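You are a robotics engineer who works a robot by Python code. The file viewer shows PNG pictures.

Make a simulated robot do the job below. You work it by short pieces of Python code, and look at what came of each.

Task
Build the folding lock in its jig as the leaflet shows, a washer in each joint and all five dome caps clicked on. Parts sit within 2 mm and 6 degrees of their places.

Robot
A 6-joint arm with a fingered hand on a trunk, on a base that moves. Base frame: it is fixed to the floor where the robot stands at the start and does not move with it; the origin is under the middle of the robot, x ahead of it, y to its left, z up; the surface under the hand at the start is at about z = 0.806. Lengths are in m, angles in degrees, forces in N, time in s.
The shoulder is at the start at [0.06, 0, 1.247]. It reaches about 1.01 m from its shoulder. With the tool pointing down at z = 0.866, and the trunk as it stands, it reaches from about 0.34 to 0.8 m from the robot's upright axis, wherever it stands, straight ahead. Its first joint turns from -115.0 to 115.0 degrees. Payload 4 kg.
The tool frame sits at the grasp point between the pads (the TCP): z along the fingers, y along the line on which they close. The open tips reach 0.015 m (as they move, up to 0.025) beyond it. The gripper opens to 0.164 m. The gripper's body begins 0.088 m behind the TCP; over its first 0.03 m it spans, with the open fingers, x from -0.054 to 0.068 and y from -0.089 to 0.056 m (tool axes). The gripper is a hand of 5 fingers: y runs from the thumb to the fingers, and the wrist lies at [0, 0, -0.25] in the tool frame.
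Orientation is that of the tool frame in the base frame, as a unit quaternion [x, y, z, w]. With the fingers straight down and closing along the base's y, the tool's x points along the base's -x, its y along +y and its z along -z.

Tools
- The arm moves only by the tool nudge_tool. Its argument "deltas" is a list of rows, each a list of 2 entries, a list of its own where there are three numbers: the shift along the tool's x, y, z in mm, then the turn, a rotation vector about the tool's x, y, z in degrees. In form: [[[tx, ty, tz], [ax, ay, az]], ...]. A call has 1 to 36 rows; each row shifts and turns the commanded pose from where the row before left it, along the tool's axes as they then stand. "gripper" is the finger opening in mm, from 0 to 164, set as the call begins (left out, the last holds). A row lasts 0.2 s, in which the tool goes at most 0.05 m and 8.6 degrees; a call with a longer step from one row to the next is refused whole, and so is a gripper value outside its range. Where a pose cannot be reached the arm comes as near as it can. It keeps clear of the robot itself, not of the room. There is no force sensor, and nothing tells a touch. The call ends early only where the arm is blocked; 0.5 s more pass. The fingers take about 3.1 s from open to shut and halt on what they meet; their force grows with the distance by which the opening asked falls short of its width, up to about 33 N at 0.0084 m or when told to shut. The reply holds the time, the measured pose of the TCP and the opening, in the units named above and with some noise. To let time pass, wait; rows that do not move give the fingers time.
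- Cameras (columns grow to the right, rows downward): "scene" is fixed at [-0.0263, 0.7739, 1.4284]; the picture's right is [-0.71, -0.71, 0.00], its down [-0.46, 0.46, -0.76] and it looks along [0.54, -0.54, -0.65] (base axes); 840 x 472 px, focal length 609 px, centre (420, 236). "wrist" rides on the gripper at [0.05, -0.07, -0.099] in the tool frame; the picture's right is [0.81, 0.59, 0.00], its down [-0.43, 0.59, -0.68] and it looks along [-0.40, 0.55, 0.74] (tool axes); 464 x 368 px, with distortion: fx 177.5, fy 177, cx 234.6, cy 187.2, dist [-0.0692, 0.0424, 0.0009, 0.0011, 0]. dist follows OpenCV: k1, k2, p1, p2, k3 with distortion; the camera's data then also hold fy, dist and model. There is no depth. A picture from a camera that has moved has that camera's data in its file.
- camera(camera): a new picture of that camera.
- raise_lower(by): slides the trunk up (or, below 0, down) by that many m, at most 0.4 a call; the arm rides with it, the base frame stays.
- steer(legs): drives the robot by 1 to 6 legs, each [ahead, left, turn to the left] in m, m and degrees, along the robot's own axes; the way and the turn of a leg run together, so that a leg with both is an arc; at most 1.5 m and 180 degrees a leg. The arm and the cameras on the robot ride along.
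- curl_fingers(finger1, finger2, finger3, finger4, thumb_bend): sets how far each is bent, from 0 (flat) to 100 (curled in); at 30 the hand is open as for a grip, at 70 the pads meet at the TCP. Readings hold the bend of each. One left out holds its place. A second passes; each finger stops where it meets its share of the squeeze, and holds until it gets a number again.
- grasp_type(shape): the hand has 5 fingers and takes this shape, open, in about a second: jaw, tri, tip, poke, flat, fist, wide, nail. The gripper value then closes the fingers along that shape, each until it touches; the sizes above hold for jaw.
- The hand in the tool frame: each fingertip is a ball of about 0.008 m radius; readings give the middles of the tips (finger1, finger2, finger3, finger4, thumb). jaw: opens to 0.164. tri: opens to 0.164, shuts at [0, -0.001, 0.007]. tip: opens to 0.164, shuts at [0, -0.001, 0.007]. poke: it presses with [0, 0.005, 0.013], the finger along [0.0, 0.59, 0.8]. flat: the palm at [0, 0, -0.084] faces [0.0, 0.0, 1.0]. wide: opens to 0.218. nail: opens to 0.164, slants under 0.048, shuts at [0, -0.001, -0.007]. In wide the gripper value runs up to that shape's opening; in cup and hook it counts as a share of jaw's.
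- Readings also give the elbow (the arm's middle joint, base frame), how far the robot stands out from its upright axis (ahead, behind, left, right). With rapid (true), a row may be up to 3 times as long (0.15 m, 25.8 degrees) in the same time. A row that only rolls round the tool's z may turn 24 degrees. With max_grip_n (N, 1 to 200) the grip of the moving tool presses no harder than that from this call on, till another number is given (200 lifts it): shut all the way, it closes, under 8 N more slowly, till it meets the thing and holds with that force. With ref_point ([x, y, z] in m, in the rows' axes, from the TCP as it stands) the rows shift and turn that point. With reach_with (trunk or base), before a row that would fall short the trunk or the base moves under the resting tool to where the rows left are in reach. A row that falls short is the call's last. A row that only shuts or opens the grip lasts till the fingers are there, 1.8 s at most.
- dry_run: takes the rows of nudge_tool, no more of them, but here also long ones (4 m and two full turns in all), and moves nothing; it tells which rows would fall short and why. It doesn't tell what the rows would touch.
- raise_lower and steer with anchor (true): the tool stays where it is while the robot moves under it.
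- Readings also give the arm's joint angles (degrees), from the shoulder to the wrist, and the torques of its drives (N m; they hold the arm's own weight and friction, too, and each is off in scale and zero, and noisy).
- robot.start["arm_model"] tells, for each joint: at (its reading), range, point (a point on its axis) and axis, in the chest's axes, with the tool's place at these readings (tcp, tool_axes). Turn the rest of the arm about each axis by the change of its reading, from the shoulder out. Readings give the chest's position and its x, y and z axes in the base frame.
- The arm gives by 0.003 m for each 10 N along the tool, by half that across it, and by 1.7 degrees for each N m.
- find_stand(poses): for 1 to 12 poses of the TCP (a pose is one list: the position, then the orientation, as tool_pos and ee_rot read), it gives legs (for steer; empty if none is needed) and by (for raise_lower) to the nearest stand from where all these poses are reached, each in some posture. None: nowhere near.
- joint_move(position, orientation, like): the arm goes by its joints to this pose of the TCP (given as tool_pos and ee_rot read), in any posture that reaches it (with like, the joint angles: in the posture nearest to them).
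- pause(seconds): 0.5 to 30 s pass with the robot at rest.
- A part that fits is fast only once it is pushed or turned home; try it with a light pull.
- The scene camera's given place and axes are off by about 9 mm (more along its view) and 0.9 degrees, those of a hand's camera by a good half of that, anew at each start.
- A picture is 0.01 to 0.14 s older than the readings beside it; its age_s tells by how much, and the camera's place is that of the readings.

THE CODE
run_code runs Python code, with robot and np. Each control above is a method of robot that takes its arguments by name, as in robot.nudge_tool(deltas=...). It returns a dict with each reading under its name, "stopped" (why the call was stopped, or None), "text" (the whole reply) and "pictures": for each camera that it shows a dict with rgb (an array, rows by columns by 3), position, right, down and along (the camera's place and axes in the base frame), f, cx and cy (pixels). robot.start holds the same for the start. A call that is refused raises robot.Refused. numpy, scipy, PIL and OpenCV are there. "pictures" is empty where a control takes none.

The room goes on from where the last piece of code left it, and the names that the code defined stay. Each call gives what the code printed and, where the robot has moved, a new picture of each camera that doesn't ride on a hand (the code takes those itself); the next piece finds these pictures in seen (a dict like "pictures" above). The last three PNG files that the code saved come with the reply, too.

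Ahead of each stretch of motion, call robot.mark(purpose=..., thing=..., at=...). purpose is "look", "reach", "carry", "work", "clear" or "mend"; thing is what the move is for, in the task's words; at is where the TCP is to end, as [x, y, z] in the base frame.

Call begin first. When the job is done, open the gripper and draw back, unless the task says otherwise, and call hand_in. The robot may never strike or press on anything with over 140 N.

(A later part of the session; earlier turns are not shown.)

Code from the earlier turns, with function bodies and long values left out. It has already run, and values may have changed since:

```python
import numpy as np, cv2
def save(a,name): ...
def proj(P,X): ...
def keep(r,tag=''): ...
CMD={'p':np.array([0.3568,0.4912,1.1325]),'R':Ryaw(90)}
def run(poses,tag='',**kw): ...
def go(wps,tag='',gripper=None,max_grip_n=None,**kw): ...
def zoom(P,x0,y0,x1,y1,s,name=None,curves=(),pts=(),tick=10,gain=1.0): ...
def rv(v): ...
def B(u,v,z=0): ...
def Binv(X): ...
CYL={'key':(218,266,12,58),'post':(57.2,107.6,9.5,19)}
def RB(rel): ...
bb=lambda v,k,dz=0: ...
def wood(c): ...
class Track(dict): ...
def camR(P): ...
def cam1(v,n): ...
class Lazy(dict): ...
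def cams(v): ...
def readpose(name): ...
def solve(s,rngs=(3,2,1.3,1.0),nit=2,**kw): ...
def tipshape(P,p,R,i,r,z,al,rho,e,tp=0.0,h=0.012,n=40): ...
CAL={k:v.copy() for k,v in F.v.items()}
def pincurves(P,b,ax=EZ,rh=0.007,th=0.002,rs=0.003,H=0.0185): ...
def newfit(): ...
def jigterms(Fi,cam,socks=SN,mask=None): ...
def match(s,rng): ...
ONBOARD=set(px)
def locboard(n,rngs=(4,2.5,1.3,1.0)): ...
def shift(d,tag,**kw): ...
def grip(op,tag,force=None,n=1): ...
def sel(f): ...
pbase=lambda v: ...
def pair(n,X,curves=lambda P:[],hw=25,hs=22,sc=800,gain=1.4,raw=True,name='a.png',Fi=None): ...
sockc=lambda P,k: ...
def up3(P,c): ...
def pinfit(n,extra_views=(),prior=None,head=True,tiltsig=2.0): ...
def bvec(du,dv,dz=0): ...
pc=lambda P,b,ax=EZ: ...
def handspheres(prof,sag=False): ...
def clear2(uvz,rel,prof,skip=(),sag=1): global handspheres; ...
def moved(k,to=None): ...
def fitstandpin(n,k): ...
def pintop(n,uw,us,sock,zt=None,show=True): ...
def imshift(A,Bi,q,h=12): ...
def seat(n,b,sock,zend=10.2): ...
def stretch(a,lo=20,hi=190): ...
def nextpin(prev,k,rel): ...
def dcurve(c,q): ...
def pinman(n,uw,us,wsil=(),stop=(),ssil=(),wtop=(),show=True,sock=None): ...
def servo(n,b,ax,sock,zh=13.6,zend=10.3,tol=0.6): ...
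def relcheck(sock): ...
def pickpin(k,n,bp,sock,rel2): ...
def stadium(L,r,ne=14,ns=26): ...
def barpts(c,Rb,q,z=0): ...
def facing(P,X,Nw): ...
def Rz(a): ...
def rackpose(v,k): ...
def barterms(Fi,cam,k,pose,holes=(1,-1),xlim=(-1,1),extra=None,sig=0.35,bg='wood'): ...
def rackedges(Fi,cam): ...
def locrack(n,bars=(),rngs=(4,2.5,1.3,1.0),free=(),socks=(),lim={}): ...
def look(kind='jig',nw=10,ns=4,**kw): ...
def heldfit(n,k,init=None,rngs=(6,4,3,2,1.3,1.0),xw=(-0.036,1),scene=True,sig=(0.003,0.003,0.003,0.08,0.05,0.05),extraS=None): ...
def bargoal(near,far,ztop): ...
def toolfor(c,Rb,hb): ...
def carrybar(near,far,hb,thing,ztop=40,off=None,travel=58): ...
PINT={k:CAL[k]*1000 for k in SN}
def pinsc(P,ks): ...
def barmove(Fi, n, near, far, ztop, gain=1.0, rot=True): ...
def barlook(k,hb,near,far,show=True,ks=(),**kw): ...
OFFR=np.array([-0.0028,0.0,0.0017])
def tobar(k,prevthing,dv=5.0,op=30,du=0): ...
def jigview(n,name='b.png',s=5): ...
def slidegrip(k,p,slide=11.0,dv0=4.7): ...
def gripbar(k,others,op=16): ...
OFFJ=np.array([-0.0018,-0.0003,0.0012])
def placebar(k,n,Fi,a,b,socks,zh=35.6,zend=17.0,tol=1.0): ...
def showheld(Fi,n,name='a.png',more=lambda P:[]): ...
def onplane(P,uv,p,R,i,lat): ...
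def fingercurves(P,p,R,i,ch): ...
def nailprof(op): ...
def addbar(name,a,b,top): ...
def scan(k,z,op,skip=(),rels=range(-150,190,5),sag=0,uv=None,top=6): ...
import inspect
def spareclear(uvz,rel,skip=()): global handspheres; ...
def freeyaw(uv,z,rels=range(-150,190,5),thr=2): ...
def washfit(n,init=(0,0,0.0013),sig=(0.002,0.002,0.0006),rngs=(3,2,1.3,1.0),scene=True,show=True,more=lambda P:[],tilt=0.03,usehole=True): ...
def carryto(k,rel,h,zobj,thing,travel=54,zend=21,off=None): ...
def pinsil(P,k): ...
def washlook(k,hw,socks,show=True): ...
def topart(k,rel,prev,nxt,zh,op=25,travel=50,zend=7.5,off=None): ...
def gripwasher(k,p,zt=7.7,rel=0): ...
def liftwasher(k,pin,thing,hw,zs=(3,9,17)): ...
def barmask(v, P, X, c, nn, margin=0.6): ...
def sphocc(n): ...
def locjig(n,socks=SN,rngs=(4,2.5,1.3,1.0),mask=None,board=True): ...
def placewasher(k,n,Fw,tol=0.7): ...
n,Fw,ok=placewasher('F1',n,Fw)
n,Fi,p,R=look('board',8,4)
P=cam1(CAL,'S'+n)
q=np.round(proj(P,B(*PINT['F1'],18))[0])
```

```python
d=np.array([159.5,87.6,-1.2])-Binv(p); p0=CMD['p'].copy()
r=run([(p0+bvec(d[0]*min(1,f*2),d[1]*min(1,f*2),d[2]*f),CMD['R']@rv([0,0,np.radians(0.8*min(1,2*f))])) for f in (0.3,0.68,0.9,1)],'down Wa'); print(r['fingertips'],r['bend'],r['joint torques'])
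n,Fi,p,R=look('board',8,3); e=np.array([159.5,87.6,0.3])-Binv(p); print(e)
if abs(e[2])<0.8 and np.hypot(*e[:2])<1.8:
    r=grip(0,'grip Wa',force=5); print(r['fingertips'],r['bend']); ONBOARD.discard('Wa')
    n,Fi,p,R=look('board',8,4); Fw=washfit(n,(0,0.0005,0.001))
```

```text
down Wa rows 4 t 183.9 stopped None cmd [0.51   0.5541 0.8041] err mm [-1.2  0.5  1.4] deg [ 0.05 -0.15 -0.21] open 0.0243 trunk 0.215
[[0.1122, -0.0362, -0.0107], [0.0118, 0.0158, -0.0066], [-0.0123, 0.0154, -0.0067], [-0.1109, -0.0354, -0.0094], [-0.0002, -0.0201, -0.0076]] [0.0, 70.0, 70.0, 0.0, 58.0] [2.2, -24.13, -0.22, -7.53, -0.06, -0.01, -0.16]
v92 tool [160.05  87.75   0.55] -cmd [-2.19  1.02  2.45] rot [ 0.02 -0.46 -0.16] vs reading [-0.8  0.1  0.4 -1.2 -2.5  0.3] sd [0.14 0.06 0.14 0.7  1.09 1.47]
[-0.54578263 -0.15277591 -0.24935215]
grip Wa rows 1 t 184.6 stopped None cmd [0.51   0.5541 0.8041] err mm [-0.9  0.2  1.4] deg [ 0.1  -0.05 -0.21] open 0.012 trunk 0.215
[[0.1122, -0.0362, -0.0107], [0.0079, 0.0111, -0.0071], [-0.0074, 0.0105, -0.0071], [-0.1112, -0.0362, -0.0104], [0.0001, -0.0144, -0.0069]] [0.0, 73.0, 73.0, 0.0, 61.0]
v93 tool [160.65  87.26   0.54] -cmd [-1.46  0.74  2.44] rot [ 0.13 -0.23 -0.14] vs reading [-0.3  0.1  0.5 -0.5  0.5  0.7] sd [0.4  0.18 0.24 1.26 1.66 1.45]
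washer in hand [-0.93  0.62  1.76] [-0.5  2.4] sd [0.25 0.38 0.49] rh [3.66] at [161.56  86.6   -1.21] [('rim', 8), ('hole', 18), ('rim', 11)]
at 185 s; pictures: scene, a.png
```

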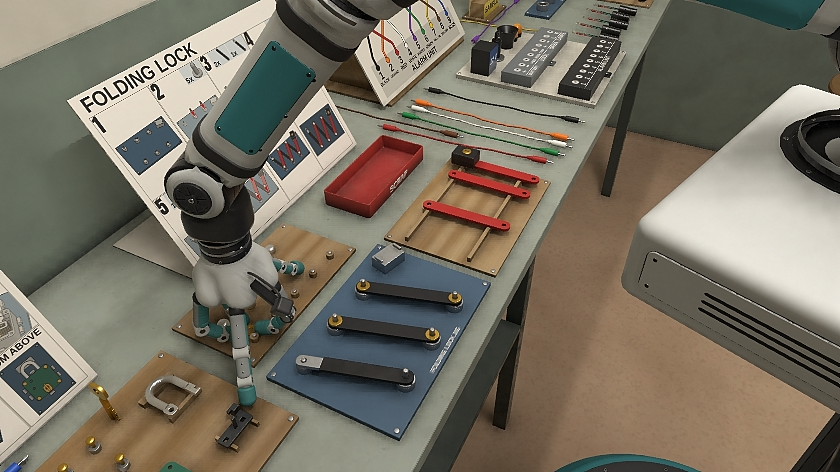

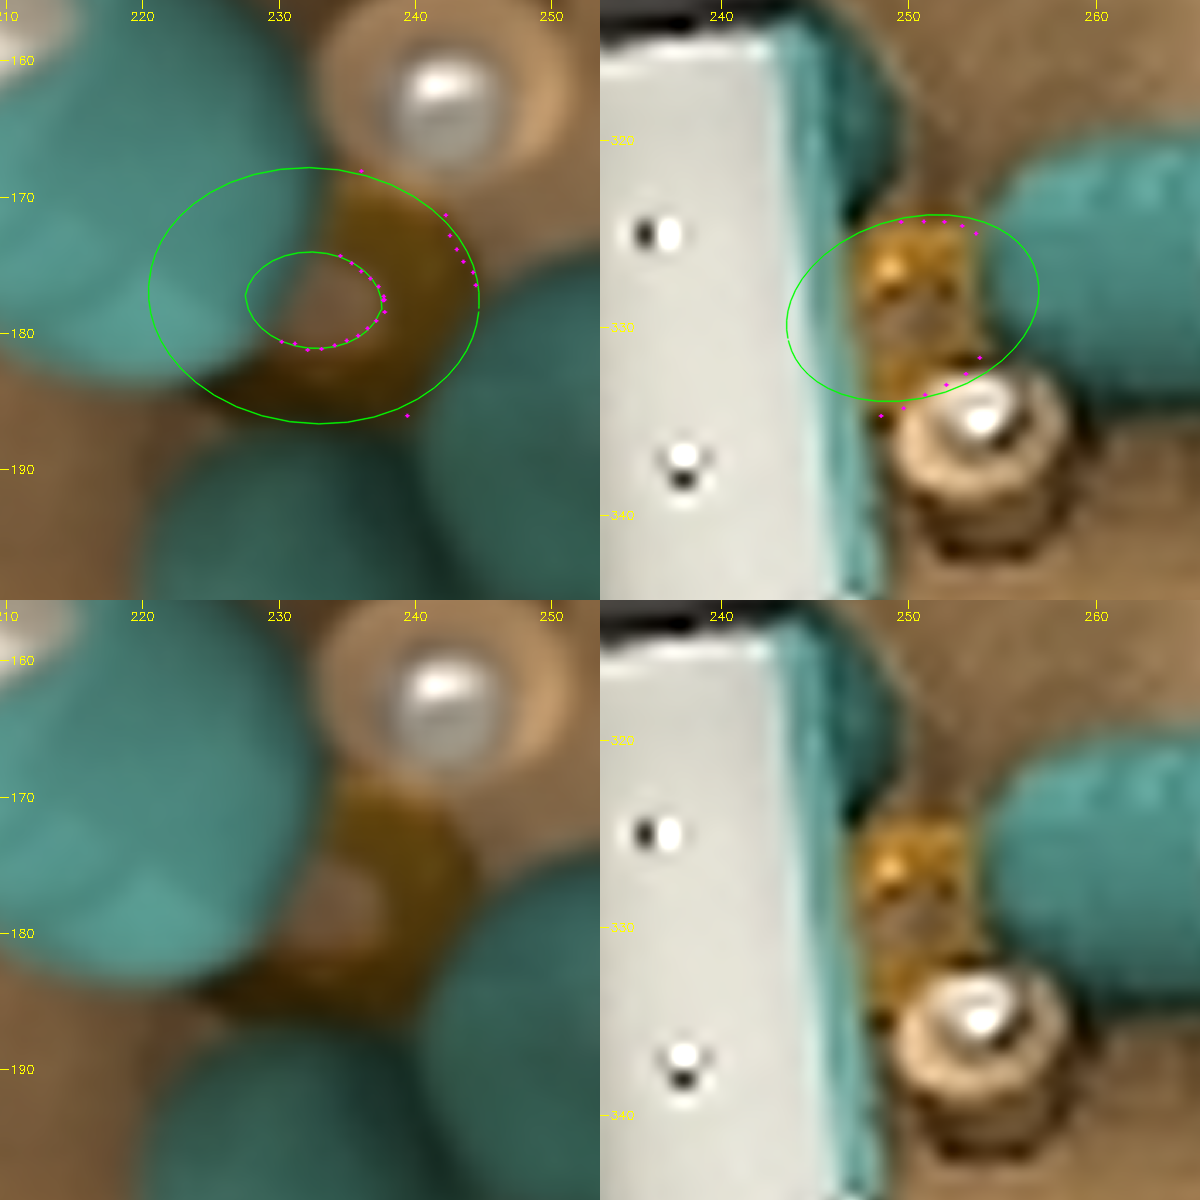

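```python
n,Fi,Fw=liftwasher('Wa','N1','fifth washer',(-0.0005,0.0005,0.001),zs=(4,11,19,26))
ok=sum(t['ok'].sum() for t in Fw.terms)>28 and np.abs(Fw.v['hw'][:3]).max()<0.0022
print(ok, freeyaw(PINT['N1'],20,range(0,44,2),thr=0))
if ok:
    hw=Fw.v['hw'][:3].copy(); hw[2]=0.5*hw[2]+0.0005
    carryto('N1',32,hw,33,'fifth washer',off=np.array([-0.0019,0.0009,0.0009]))
    n,Fi,p,R=look('jig',10,4); save(Fi.show(n,(0,0,464,368),2.5),'b.png')
    Fw=washfit(n,hw,sig=(0.001,0.001,0.0005),more=lambda P:[pinsil(P,'N1')]); c,ax=Fw.pose(Fw.v); print(np.array(PINT['N1'])-Binv(c)[:2])
```

```text
lift Wa rows 4 t 185.7 stopped None cmd [0.51   0.5541 0.8301] err mm [-1.   0.6  0. ] deg [ 0.    0.   -0.21] open 0.0114 trunk 0.215
[[0.0967, -0.0303, 0.0006], [0.0079, 0.0111, -0.0071], [-0.0074, 0.0105, -0.0071], [-0.097, -0.0325, 0.0011], [0.0001, -0.0141, -0.0078]] [20.0, 73.0, 73.0, 18.0, 61.0]
v94 tool [160.02  87.72  24.81] -cmd [-2.2   0.98  0.71] rot [-0.04 -0.09 -0.14] vs reading [-0.2 -0.2  0.8 -0.9 -0.1  0.5] sd [0.37 0.2  0.27 1.4  1.66 1.38]
washer in hand [-0.75  0.59  2.29] [-2.7  2.1] sd [0.28 0.42 0.57] rh [3.46] at [160.84  87.22  22.52] [('rim', 11), ('hole', 18), ('rim', 6)]
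False [(0, 11), (2, 9), (4, 7), (6, 5), (8, 3), (10, 2), (12, 1), (14, 0), (22, 0), (24, 1), (26, 1), (28, 1), (30, 2), (32, 2), (34, 2), (36, 2), (38, 2), (40, 1), (42, 1)]
at 186 s; pictures: scene, a.png
```

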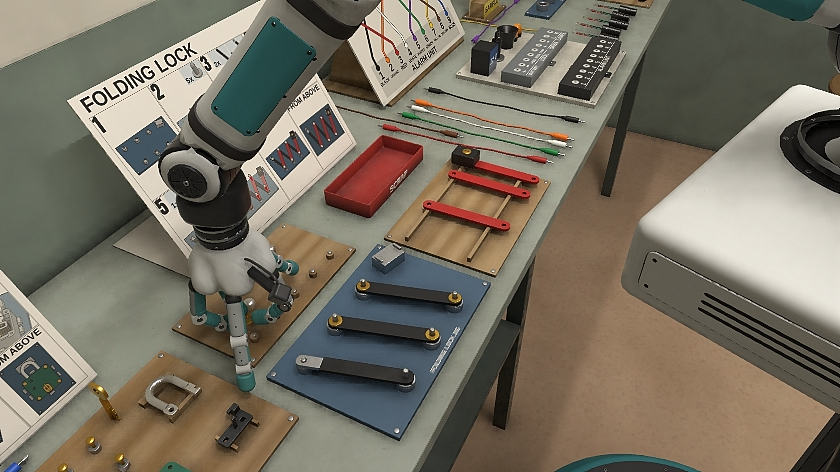

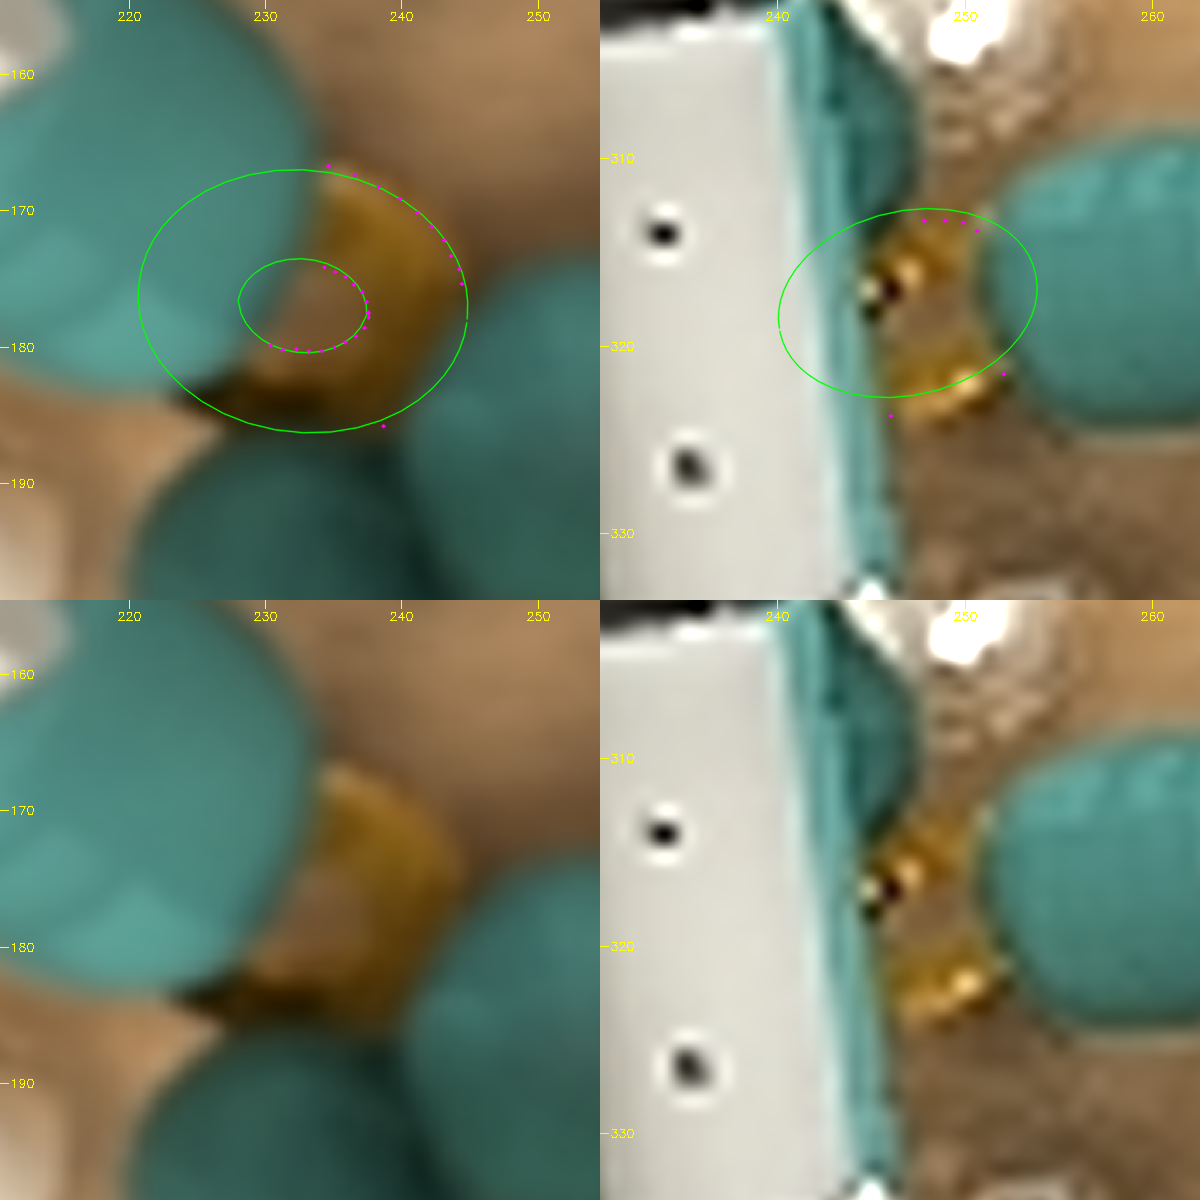

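```python
hw=np.array([-0.0005,0.0004,0.0018])
def carryto(k,rel,h,zobj,thing,travel=54,zend=21,off=None,vmax=28,amax=7):
    Rg=RB(rel); tgt=B(*PINT[k],zobj)-Rg@np.asarray(h[:3])-(OFFJ if off is None else off); p0=CMD['p'].copy(); top=B(0,0,travel)[2]
    robot.mark(purpose='carry',thing=thing,at=list(B(*PINT[k],zend)))
    r=go([([p0[0],p0[1],top],None),([tgt[0],tgt[1],top],Rg),(tgt,None)],'carry',vmax=vmax,amax=amax,blend=0.012); print(r['fingertips'],r['bend'])
carryto('N1',32,hw,33.2,'fifth washer',off=np.array([-0.0019,0.0009,0.0009]),vmax=24,amax=5)
n,Fi,p,R=look('jig',10,4); save(Fi.show(n,(0,0,464,368),2.5),'b.png')
Fw=washfit(n,hw,sig=(0.001,0.001,0.0008),more=lambda P:[pinsil(P,'N1')]); c,ax=Fw.pose(Fw.v); print(np.array(PINT['N1'])-Binv(c)[:2])
```

```text
carry rows 16 t 189.2 stopped None cmd [0.2978 0.4682 0.8401] err mm [-1.7  0.9  1. ] deg [-0.15 -0.07 -0.31] open 0.0114 trunk 0.215
[[0.0939, -0.0318, 0.0031], [0.0079, 0.0111, -0.0071], [-0.0074, 0.0105, -0.0071], [-0.097, -0.0325, 0.0011], [0.0001, -0.0141, -0.0078]] [23.0, 73.0, 73.0, 18.0, 61.0]
v95 tool [-68.37  72.35  35.37] -cmd [-2.16  0.97  1.27] rot [-0.25 -0.06 -0.36] vs reading [-0.4 -0.5  0.8 -2.  -0.2 -1.1] sd [0.07 0.09 0.09 0.63 0.5  0.49]
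washer in hand [-0.34 -0.48  0.57] [ 0.8 -1.3] sd [0.21 0.26 0.38] rh [3.22] at [-68.6   71.81  34.79] [('rim', 9), ('hole', 16), ('rim', 14)]
[1.06158447 0.18000754]
at 189 s; pictures: scene, b.png, a.png
```

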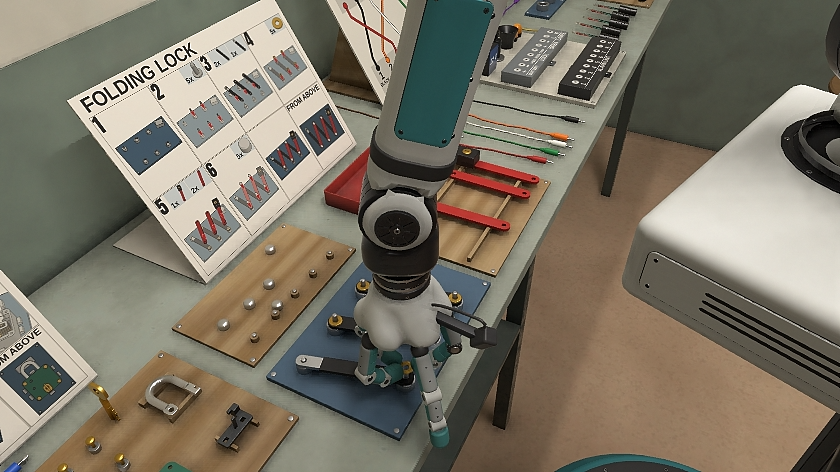

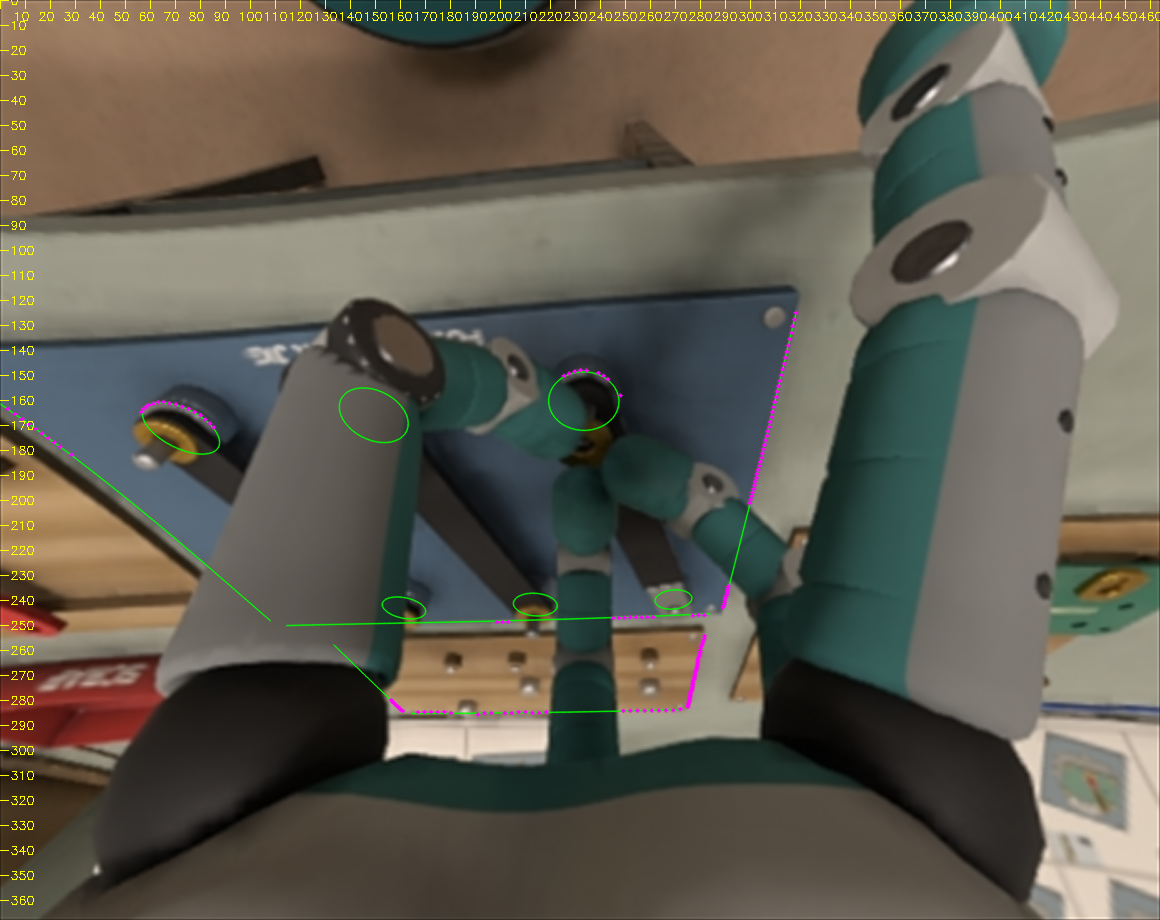

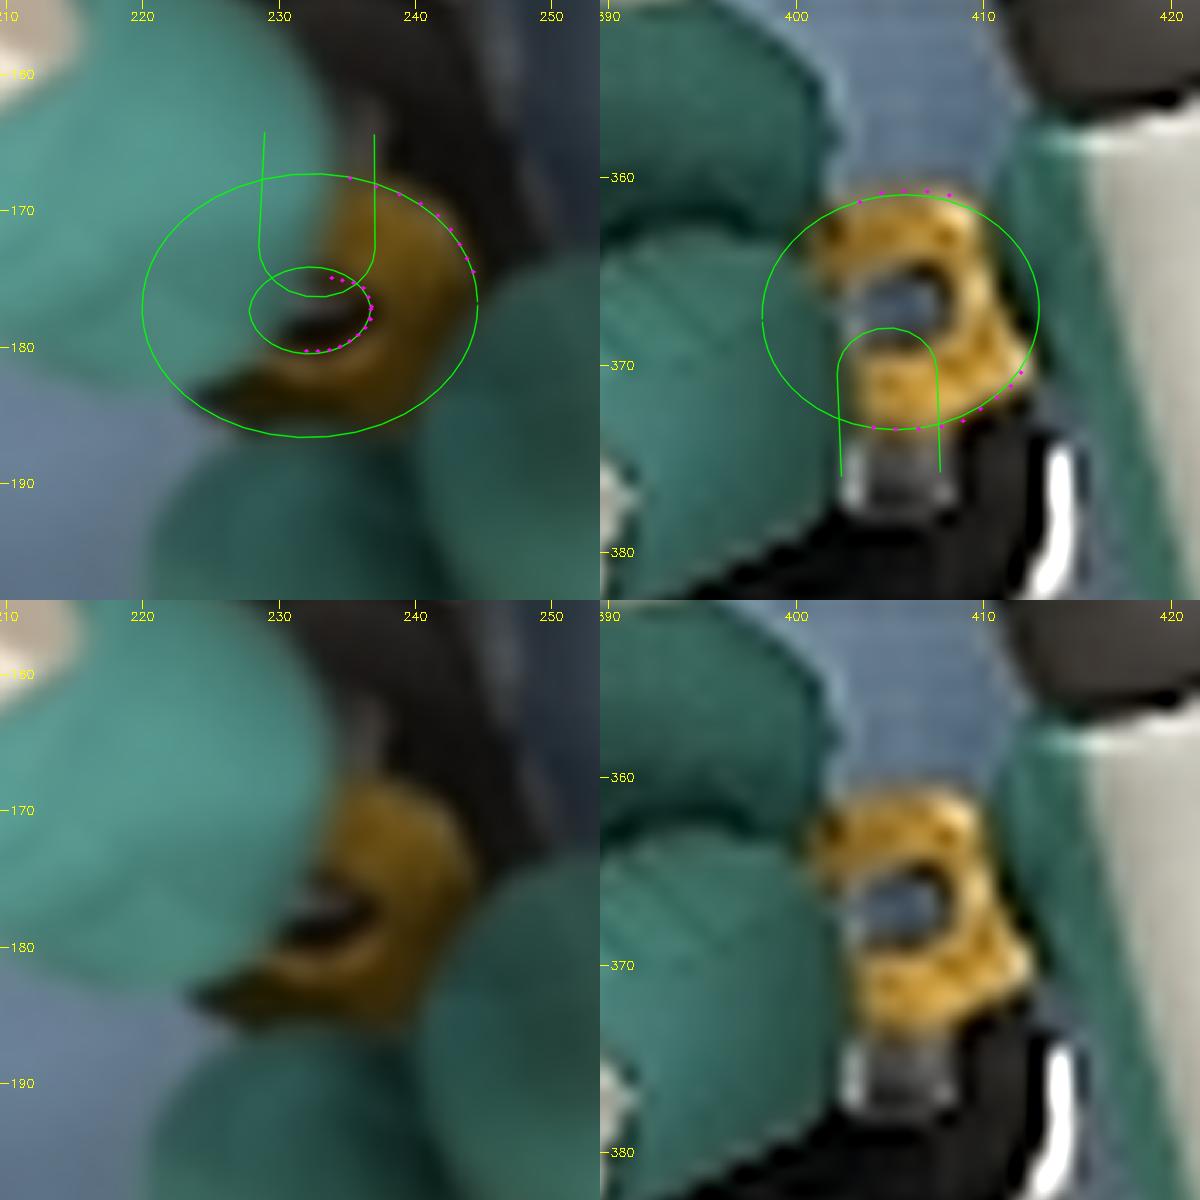

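```python
hw=np.array([-0.0005,0.0000,0.0012])
run([(CMD['p']+bvec(0.45,0.45,-3.5),CMD['R'])],'align')
n,Fi,p,R=look('jig',12,8)
Fw=washfit(n,hw,sig=(0.001,0.001,0.0008),more=lambda P:[pinsil(P,'N1')]); c,ax=Fw.pose(Fw.v); print(np.array(PINT['N1'])-Binv(c)[:2])
```

```text
align rows 1 t 189.7 stopped None cmd [0.2981 0.4688 0.8366] err mm [-1.4  0.2  1. ] deg [-0.15 -0.07 -0.31] open 0.0114 trunk 0.215
v96 tool [-68.23  72.41  31.35] -cmd [-2.34  0.5   0.75] rot [-0.17  0.01 -0.33] vs reading [-0.6 -0.5  0.3 -0.5  0.8 -0.4] sd [0.07 0.09 0.09 0.77 0.49 0.49]
washer in hand [-0.32 -0.18  0.97] [0.5 0.2] sd [0.22 0.27 0.39] rh [3.38] at [-68.22  72.04  30.38] [('rim', 9), ('hole', 19), ('rim', 13)]
[ 0.68690793 -0.05556579]
at 190 s; pictures: scene, a.png
```

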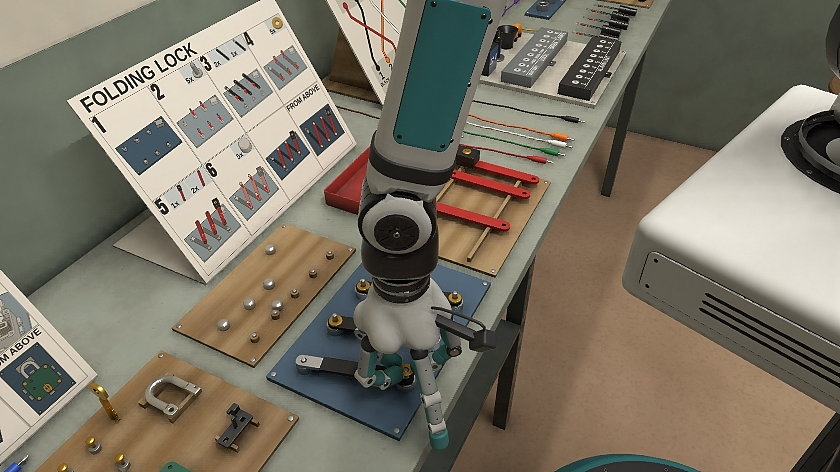

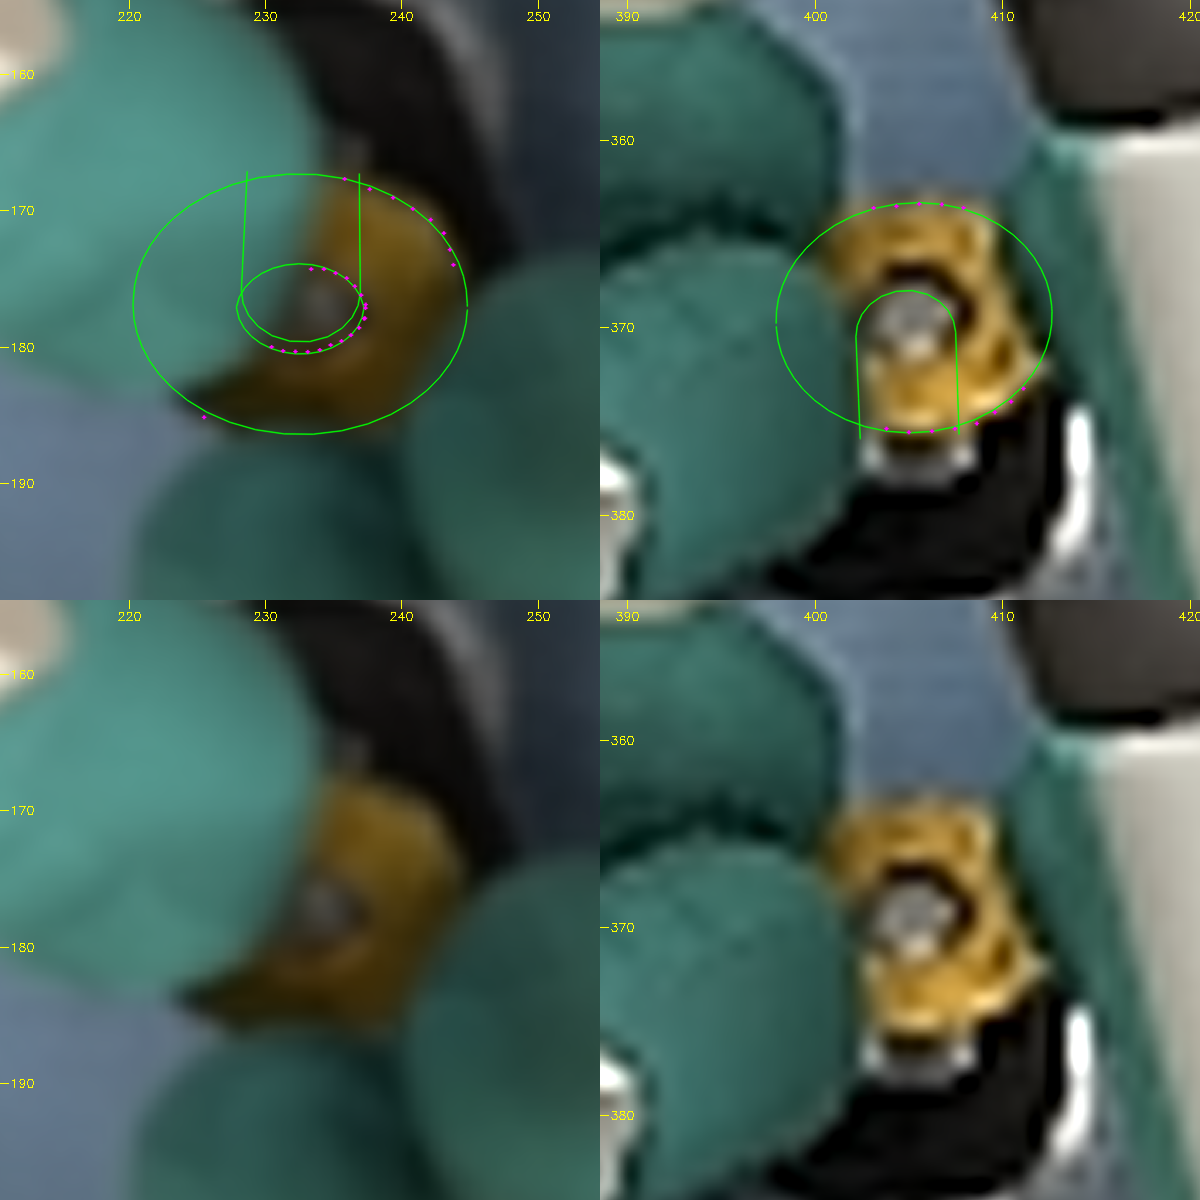

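```python
p0=CMD['p'].copy()
r=run([(p0+bvec(0.3,0.05,-z),CMD['R']) for z in (0.8,2.6,5)],'thread'); print(r['fingertips'])
hw=Fw.v['hw'][:3].copy()
n,Fi,p,R=look('jig',10,4)
Fw=washfit(n,hw,sig=(0.001,0.001,0.0005),more=lambda P:[pinsil(P,'N1')]); cb=Binv(Fw.pose(Fw.v)[0]); e=np.array(PINT['N1'])-cb[:2]; print(e)
if cb[2]<27 and np.linalg.norm(e)<1.2:
    p0=CMD['p'].copy(); dz=Binv(p)[2]-20.3
    r=run([(p0+bvec(e[0]*0.3,e[1]*0.3,-dz*f),CMD['R']) for f in (0.5,1)],'lower')
```

```text
thread rows 3 t 190.6 stopped None cmd [0.2984 0.4689 0.8316] err mm [-0.7  0.6  0.9] deg [-0.15 -0.07 -0.31] open 0.0114 trunk 0.215
[[0.0939, -0.0318, 0.0031], [0.0079, 0.0111, -0.0071], [-0.0074, 0.0105, -0.0071], [-0.097, -0.0325, 0.0011], [0.0001, -0.0141, -0.0078]]
v97 tool [-67.56  72.88  27.08] -cmd [-2.11  1.02  1.48] rot [-0.15  0.01 -0.32] vs reading [-0.6 -0.3  0.6  0.9  1.   0.1] sd [0.07 0.1  0.09 0.84 0.49 0.53]
washer in hand [-0.08  0.34  0.54] [-1.5 -1.7] sd [0.21 0.26 0.34] rh [3.11] at [-67.22  72.99  26.54] [('rim', 7), ('hole', 13), ('rim', 13)]
[-0.31282201 -1.00610047]
lower rows 2 t 191.4 stopped None cmd [0.2984 0.4686 0.8248] err mm [-2.9  0.3  0.2] deg [-0.15 -0.07 -0.31] open 0.0114 trunk 0.215
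at 191 s; pictures: scene, a.png
```

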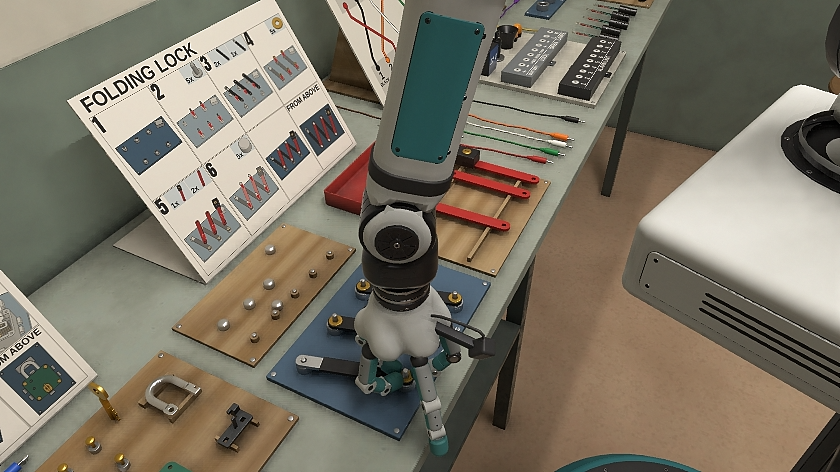

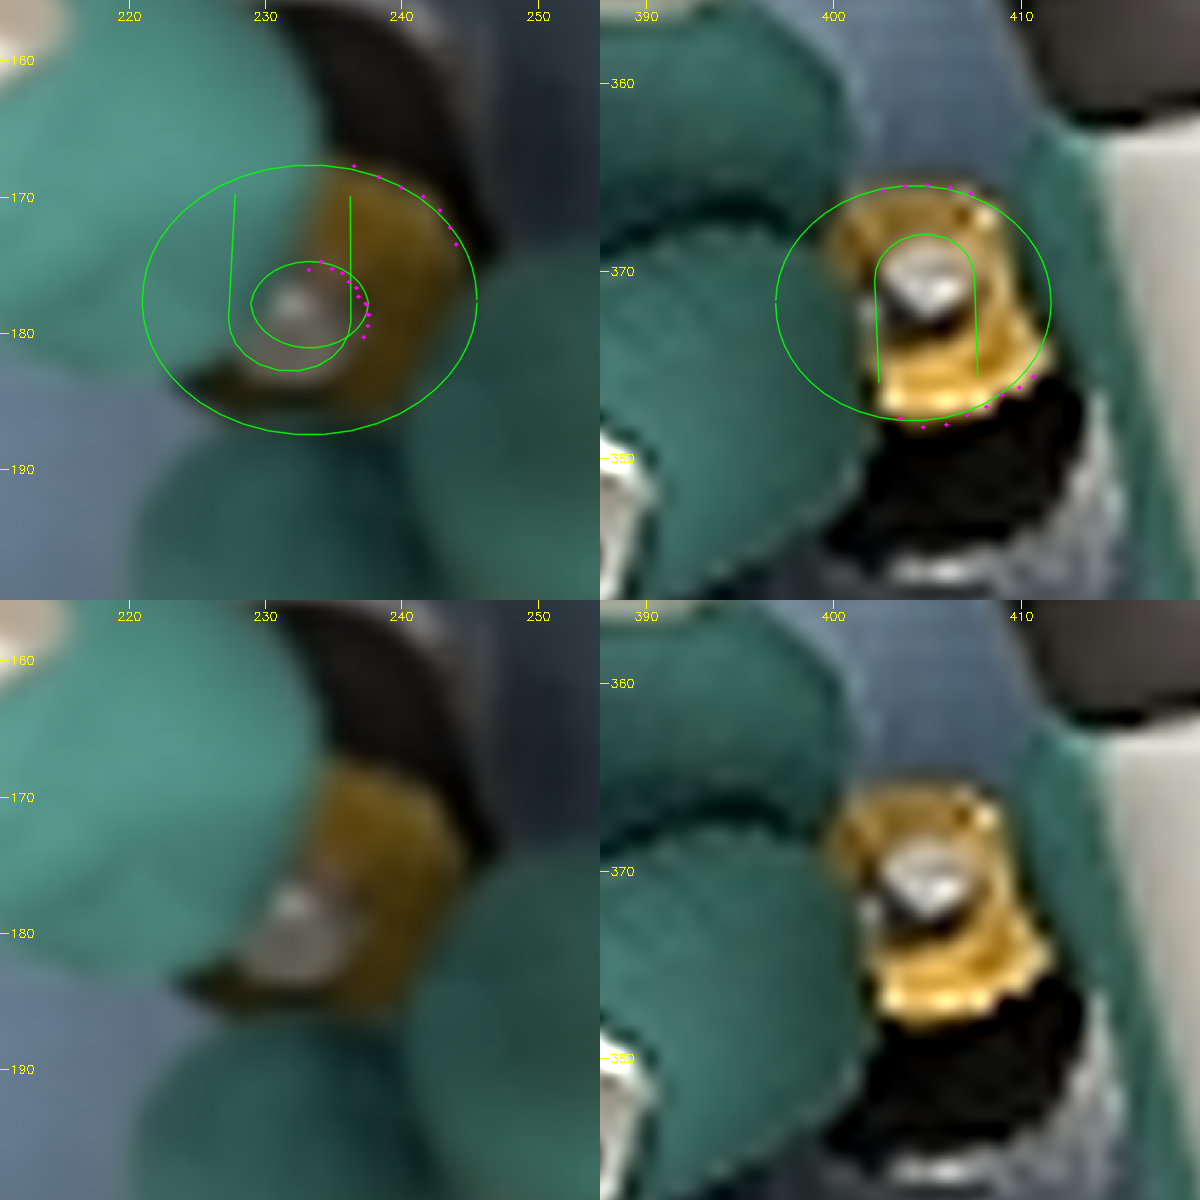

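```python
robot.mark(purpose='clear',thing='fifth washer',at=list(B(*PINT['N1'],64)))
grip(25,'release',force=200)
p0=CMD['p'].copy(); top=B(0,0,66)[2]
r=go([([p0[0],p0[1],B(0,0,45)[2]],None),(np.r_[(p0+bvec(4,-16,0))[:2],top],RB(38))],'rise',vmax=30,amax=10,blend=0.012)
keep(robot.grasp_type(shape='tri'),'tri')
u,v=CAL['R1'][:2]*1000; robot.mark(purpose='reach',thing='first red bar',at=list(B(u,v+2.3,19)))
tgt=B(u,v+2.3,33)-OFFR
r=go([([tgt[0],tgt[1],B(0,0,60)[2]],RB(90+1.3)),(tgt,None)],'over R1',gripper=30,vmax=30,amax=9,blend=0.015); print(r['fingertips'],r['bend'])
n,Fi,p,R=look('rack',8,4,bars=('R2',),free=('R1',)); print(CAL['R1'])
save(Fi.show(n,(0,0,464,368),2.5),'b.png')
P=cam1(CAL,'S'+n); save(zoom(P,280,235,500,410,6,gain=1.2),'a.png')
```

```text
release rows 1 t 192.9 stopped None cmd [0.2984 0.4686 0.8248] err mm [-2.8  0.4  0.2] deg [-0.15 -0.07 -0.31] open 0.0254 trunk 0.215
rise rows 4 t 194.2 stopped None cmd [0.3072 0.4547 0.872 ] err mm [-2.4  1.8 -0.1] deg [-0.25 -0.04 -0.26] open 0.0254 trunk 0.215
over R1 rows 14 t 198.5 stopped None cmd [0.4601 0.1821 0.8373] err mm [-3.5 -0.2  1. ] deg [-0.02  0.11 -0.14] open 0.0312 trunk 0.215
[[0.1101, -0.036, -0.0092], [0.0126, 0.0172, 0.0055], [-0.013, 0.0164, 0.0062], [-0.1103, -0.0368, -0.0086], [-0.0007, -0.0244, 0.0056]] [0.0, 63.0, 64.0, 0.0, 62.0]
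R1 [  -4.38 -252.93] 1.95
v98 tool [  -4.45 -250.19   32.74] -cmd [-3.07  0.64  1.44] rot [ 0.05  0.11 -0.04] vs reading [ 0.5  0.1  0.7 -0.1 -1.2  1.2] sd [0.08 0.06 0.07 0.7  0.87 0.83]
[-0.00437725 -0.25293416  0.0339842 ]
at 198 s; pictures: scene, b.png, a.png
```

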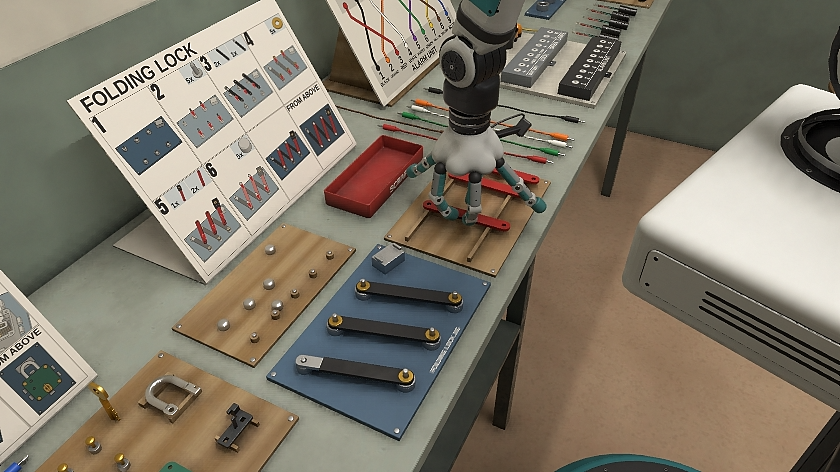

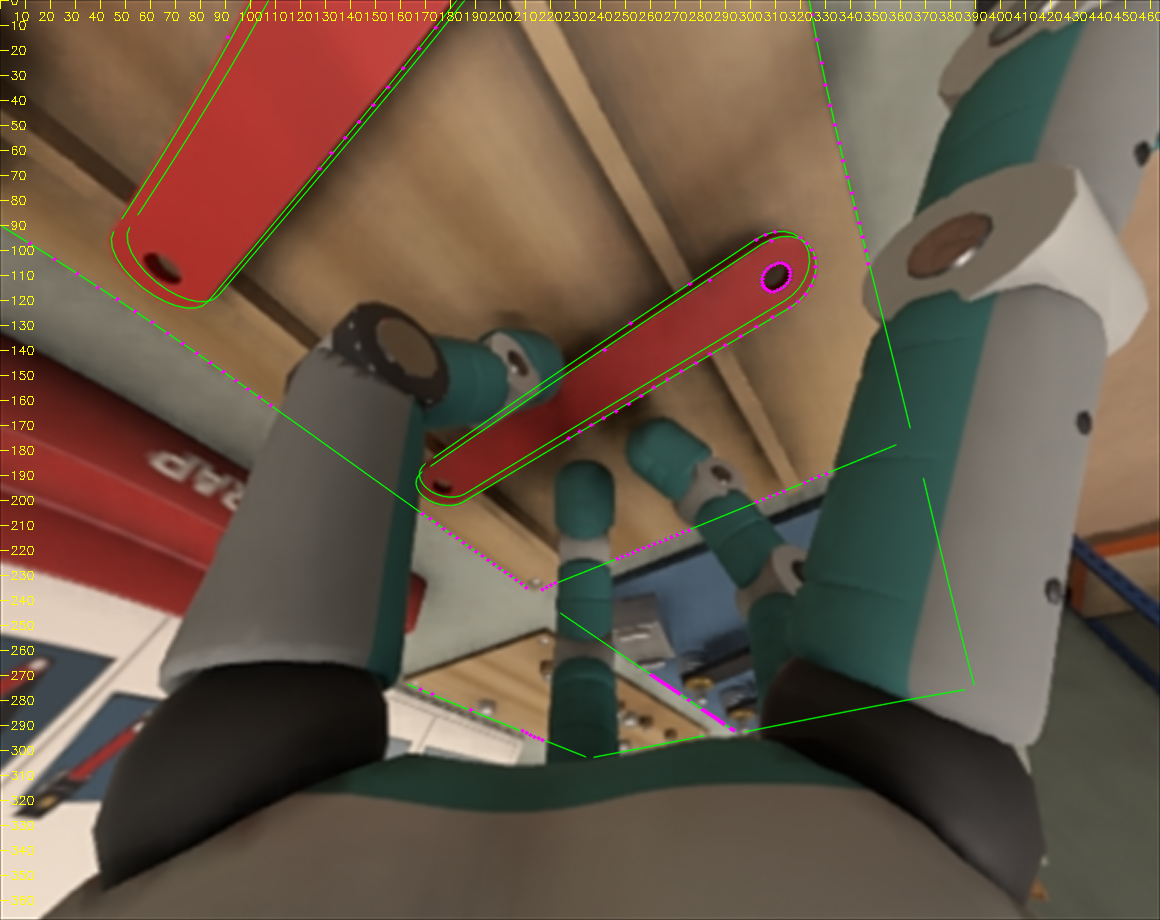

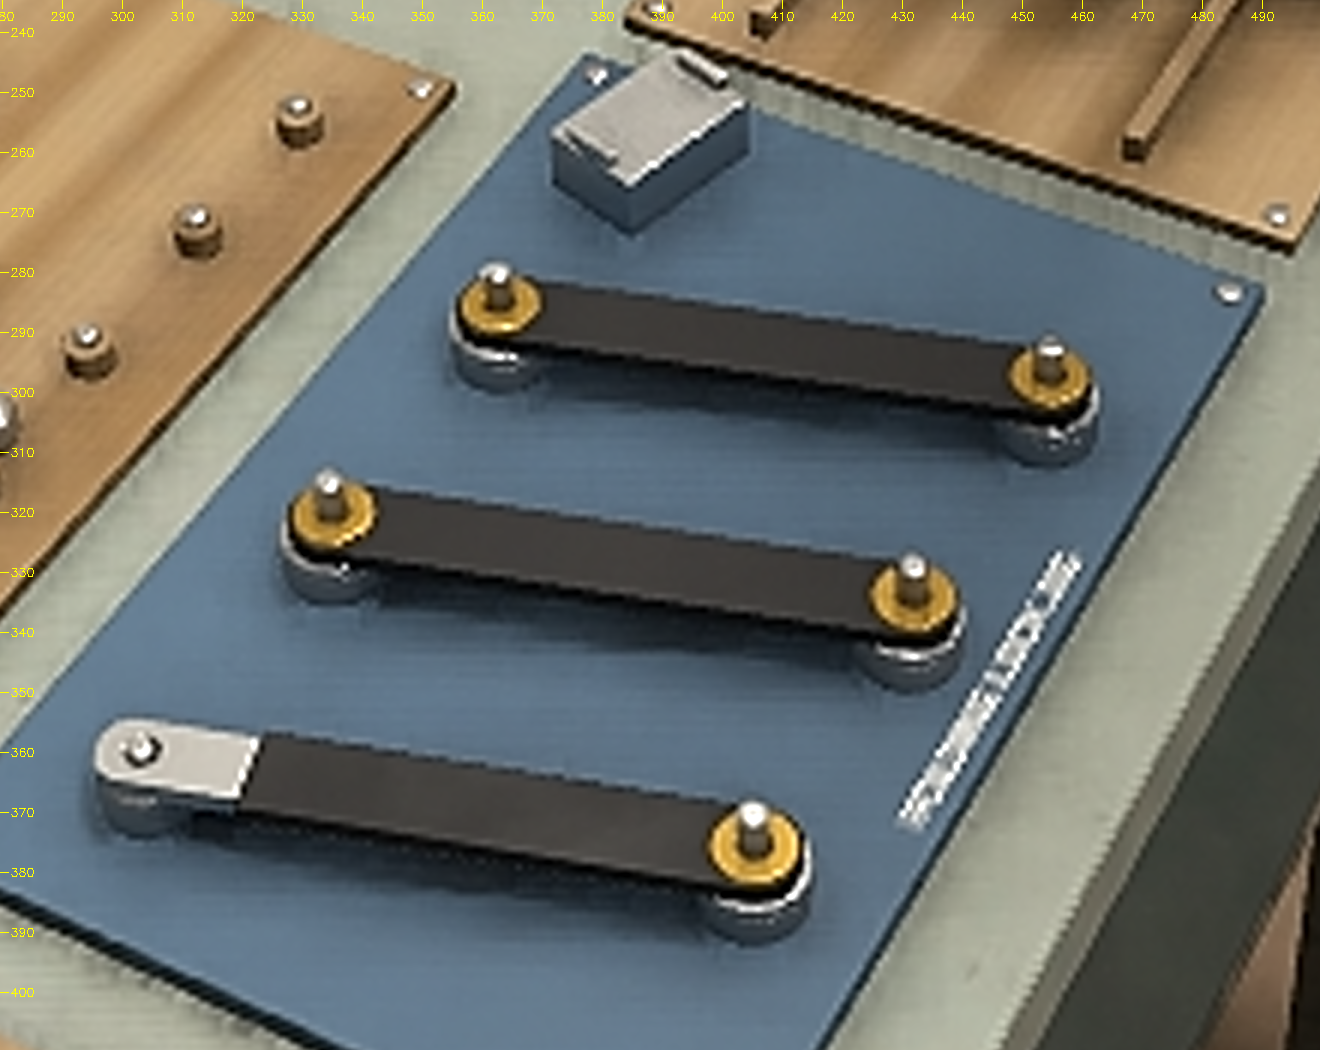

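```python
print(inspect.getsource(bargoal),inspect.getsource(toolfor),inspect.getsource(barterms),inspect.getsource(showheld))
u,v=CAL['R1'][:2]*1000; d=np.array([u,v+2.3,18.6])-Binv(p)
r=go([(CMD['p']+bvec(*d),RB(91.9))],'down R1',vmax=8,amax=4,vend=2)
n,Fi=gripbar('R1',('R2',)); showheld(Fi,n)
```

```text
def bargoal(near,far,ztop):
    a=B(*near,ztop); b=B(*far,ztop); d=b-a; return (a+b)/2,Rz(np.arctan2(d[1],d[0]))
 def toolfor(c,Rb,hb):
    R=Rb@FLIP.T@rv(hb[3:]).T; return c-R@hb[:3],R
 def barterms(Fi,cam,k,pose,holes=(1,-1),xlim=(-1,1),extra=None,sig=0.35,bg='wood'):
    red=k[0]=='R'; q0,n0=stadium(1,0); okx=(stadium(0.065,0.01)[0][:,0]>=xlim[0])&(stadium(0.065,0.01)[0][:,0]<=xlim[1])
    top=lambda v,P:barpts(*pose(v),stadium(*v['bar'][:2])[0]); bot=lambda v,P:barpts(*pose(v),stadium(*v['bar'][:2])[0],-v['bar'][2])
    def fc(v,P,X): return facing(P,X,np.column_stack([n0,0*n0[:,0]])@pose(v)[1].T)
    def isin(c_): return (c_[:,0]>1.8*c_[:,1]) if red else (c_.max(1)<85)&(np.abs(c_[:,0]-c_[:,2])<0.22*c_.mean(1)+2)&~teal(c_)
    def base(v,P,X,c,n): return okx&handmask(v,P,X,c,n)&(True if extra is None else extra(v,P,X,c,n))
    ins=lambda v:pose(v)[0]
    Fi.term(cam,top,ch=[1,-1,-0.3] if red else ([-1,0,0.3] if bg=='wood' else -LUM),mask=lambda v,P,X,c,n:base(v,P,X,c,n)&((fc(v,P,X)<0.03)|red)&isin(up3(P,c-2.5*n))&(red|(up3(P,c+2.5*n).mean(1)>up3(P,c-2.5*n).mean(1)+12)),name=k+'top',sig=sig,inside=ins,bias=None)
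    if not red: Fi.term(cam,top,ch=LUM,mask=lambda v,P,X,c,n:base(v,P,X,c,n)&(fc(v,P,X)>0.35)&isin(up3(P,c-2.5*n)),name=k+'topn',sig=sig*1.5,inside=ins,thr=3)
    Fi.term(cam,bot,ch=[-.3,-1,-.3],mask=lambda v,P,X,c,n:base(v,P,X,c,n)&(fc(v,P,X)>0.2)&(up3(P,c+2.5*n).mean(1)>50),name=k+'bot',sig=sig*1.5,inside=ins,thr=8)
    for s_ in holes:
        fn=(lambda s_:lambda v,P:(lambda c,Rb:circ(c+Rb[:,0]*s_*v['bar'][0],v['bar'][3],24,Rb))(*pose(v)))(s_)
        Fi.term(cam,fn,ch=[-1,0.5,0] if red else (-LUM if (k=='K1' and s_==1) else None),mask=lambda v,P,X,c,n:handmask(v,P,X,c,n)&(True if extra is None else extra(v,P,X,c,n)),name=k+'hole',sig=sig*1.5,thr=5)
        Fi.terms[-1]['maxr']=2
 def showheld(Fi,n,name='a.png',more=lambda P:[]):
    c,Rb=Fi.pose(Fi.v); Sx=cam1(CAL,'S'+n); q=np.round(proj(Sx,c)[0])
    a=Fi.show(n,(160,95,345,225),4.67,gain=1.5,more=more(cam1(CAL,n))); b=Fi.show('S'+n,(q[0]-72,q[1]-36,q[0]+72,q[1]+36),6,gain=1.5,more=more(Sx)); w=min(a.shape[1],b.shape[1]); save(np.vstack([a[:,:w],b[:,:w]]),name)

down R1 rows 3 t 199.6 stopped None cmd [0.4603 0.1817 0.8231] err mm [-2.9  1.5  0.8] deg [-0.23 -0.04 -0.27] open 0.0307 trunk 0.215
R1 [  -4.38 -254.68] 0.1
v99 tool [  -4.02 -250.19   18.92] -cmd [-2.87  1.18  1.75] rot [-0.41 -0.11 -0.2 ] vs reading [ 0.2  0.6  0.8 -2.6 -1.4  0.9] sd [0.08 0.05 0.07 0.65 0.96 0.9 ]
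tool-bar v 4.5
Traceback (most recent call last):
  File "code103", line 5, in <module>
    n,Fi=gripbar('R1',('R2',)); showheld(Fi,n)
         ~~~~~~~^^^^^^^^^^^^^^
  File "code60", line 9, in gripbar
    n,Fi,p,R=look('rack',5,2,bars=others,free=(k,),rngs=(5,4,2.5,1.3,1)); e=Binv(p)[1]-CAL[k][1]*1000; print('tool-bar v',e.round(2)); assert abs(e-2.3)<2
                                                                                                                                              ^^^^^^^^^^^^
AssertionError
at 200 s; pictures: scene
```

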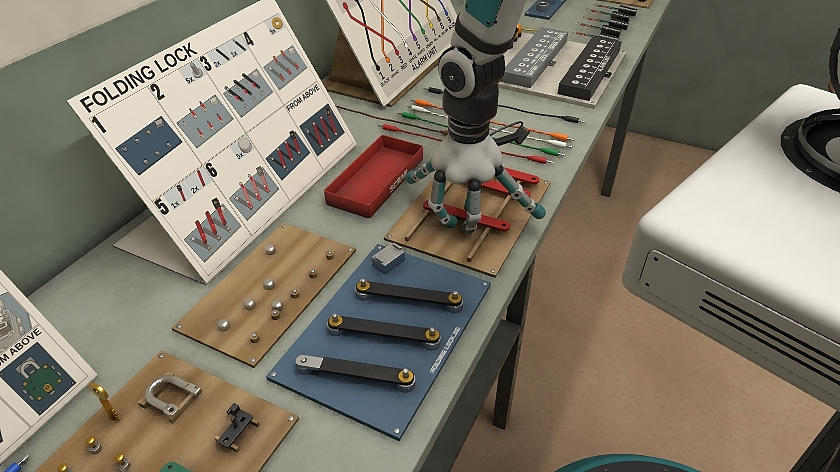

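```python
r=grip(16,'grip R1'); print(r['fingertips'],r['bend'])
n,Fi,p,R=look('rack',6,3,bars=('R2',)); Fi=heldfit(n,'R1',np.array([0.0003,-0.001,0.0048,0,0,0])); showheld(Fi,n)
```

```text
grip R1 rows 1 t 200.9 stopped None cmd [0.4603 0.1817 0.8231] err mm [-2.9  1.5  0.5] deg [-0.47  0.03 -0.27] open 0.0217 trunk 0.215
[[0.103, -0.0334, -0.0021], [0.0075, 0.014, 0.0046], [-0.0067, 0.0141, 0.0059], [-0.1008, -0.0337, -0.0015], [0.0012, -0.0159, 0.0045]] [14.0, 67.0, 67.0, 16.0, 65.0]
v100 tool [  -3.97 -250.24   18.59] -cmd [-2.81  1.13  1.43] rot [-0.44 -0.11 -0.23] vs reading [ 0.3  0.7  0.8 -1.  -2.   0.4] sd [0.09 0.05 0.07 0.68 1.   0.92]
held [ 0.82 -1.58  4.41] [-6.63  0.76 -0.28] sd [0.06 0.08 0.1 ] [0.52 0.1  0.08]
holes (top) near [ -69.71 -254.02   15.1 ] far [  60.21 -249.75   13.29]
at 201 s; pictures: scene, a.png
```

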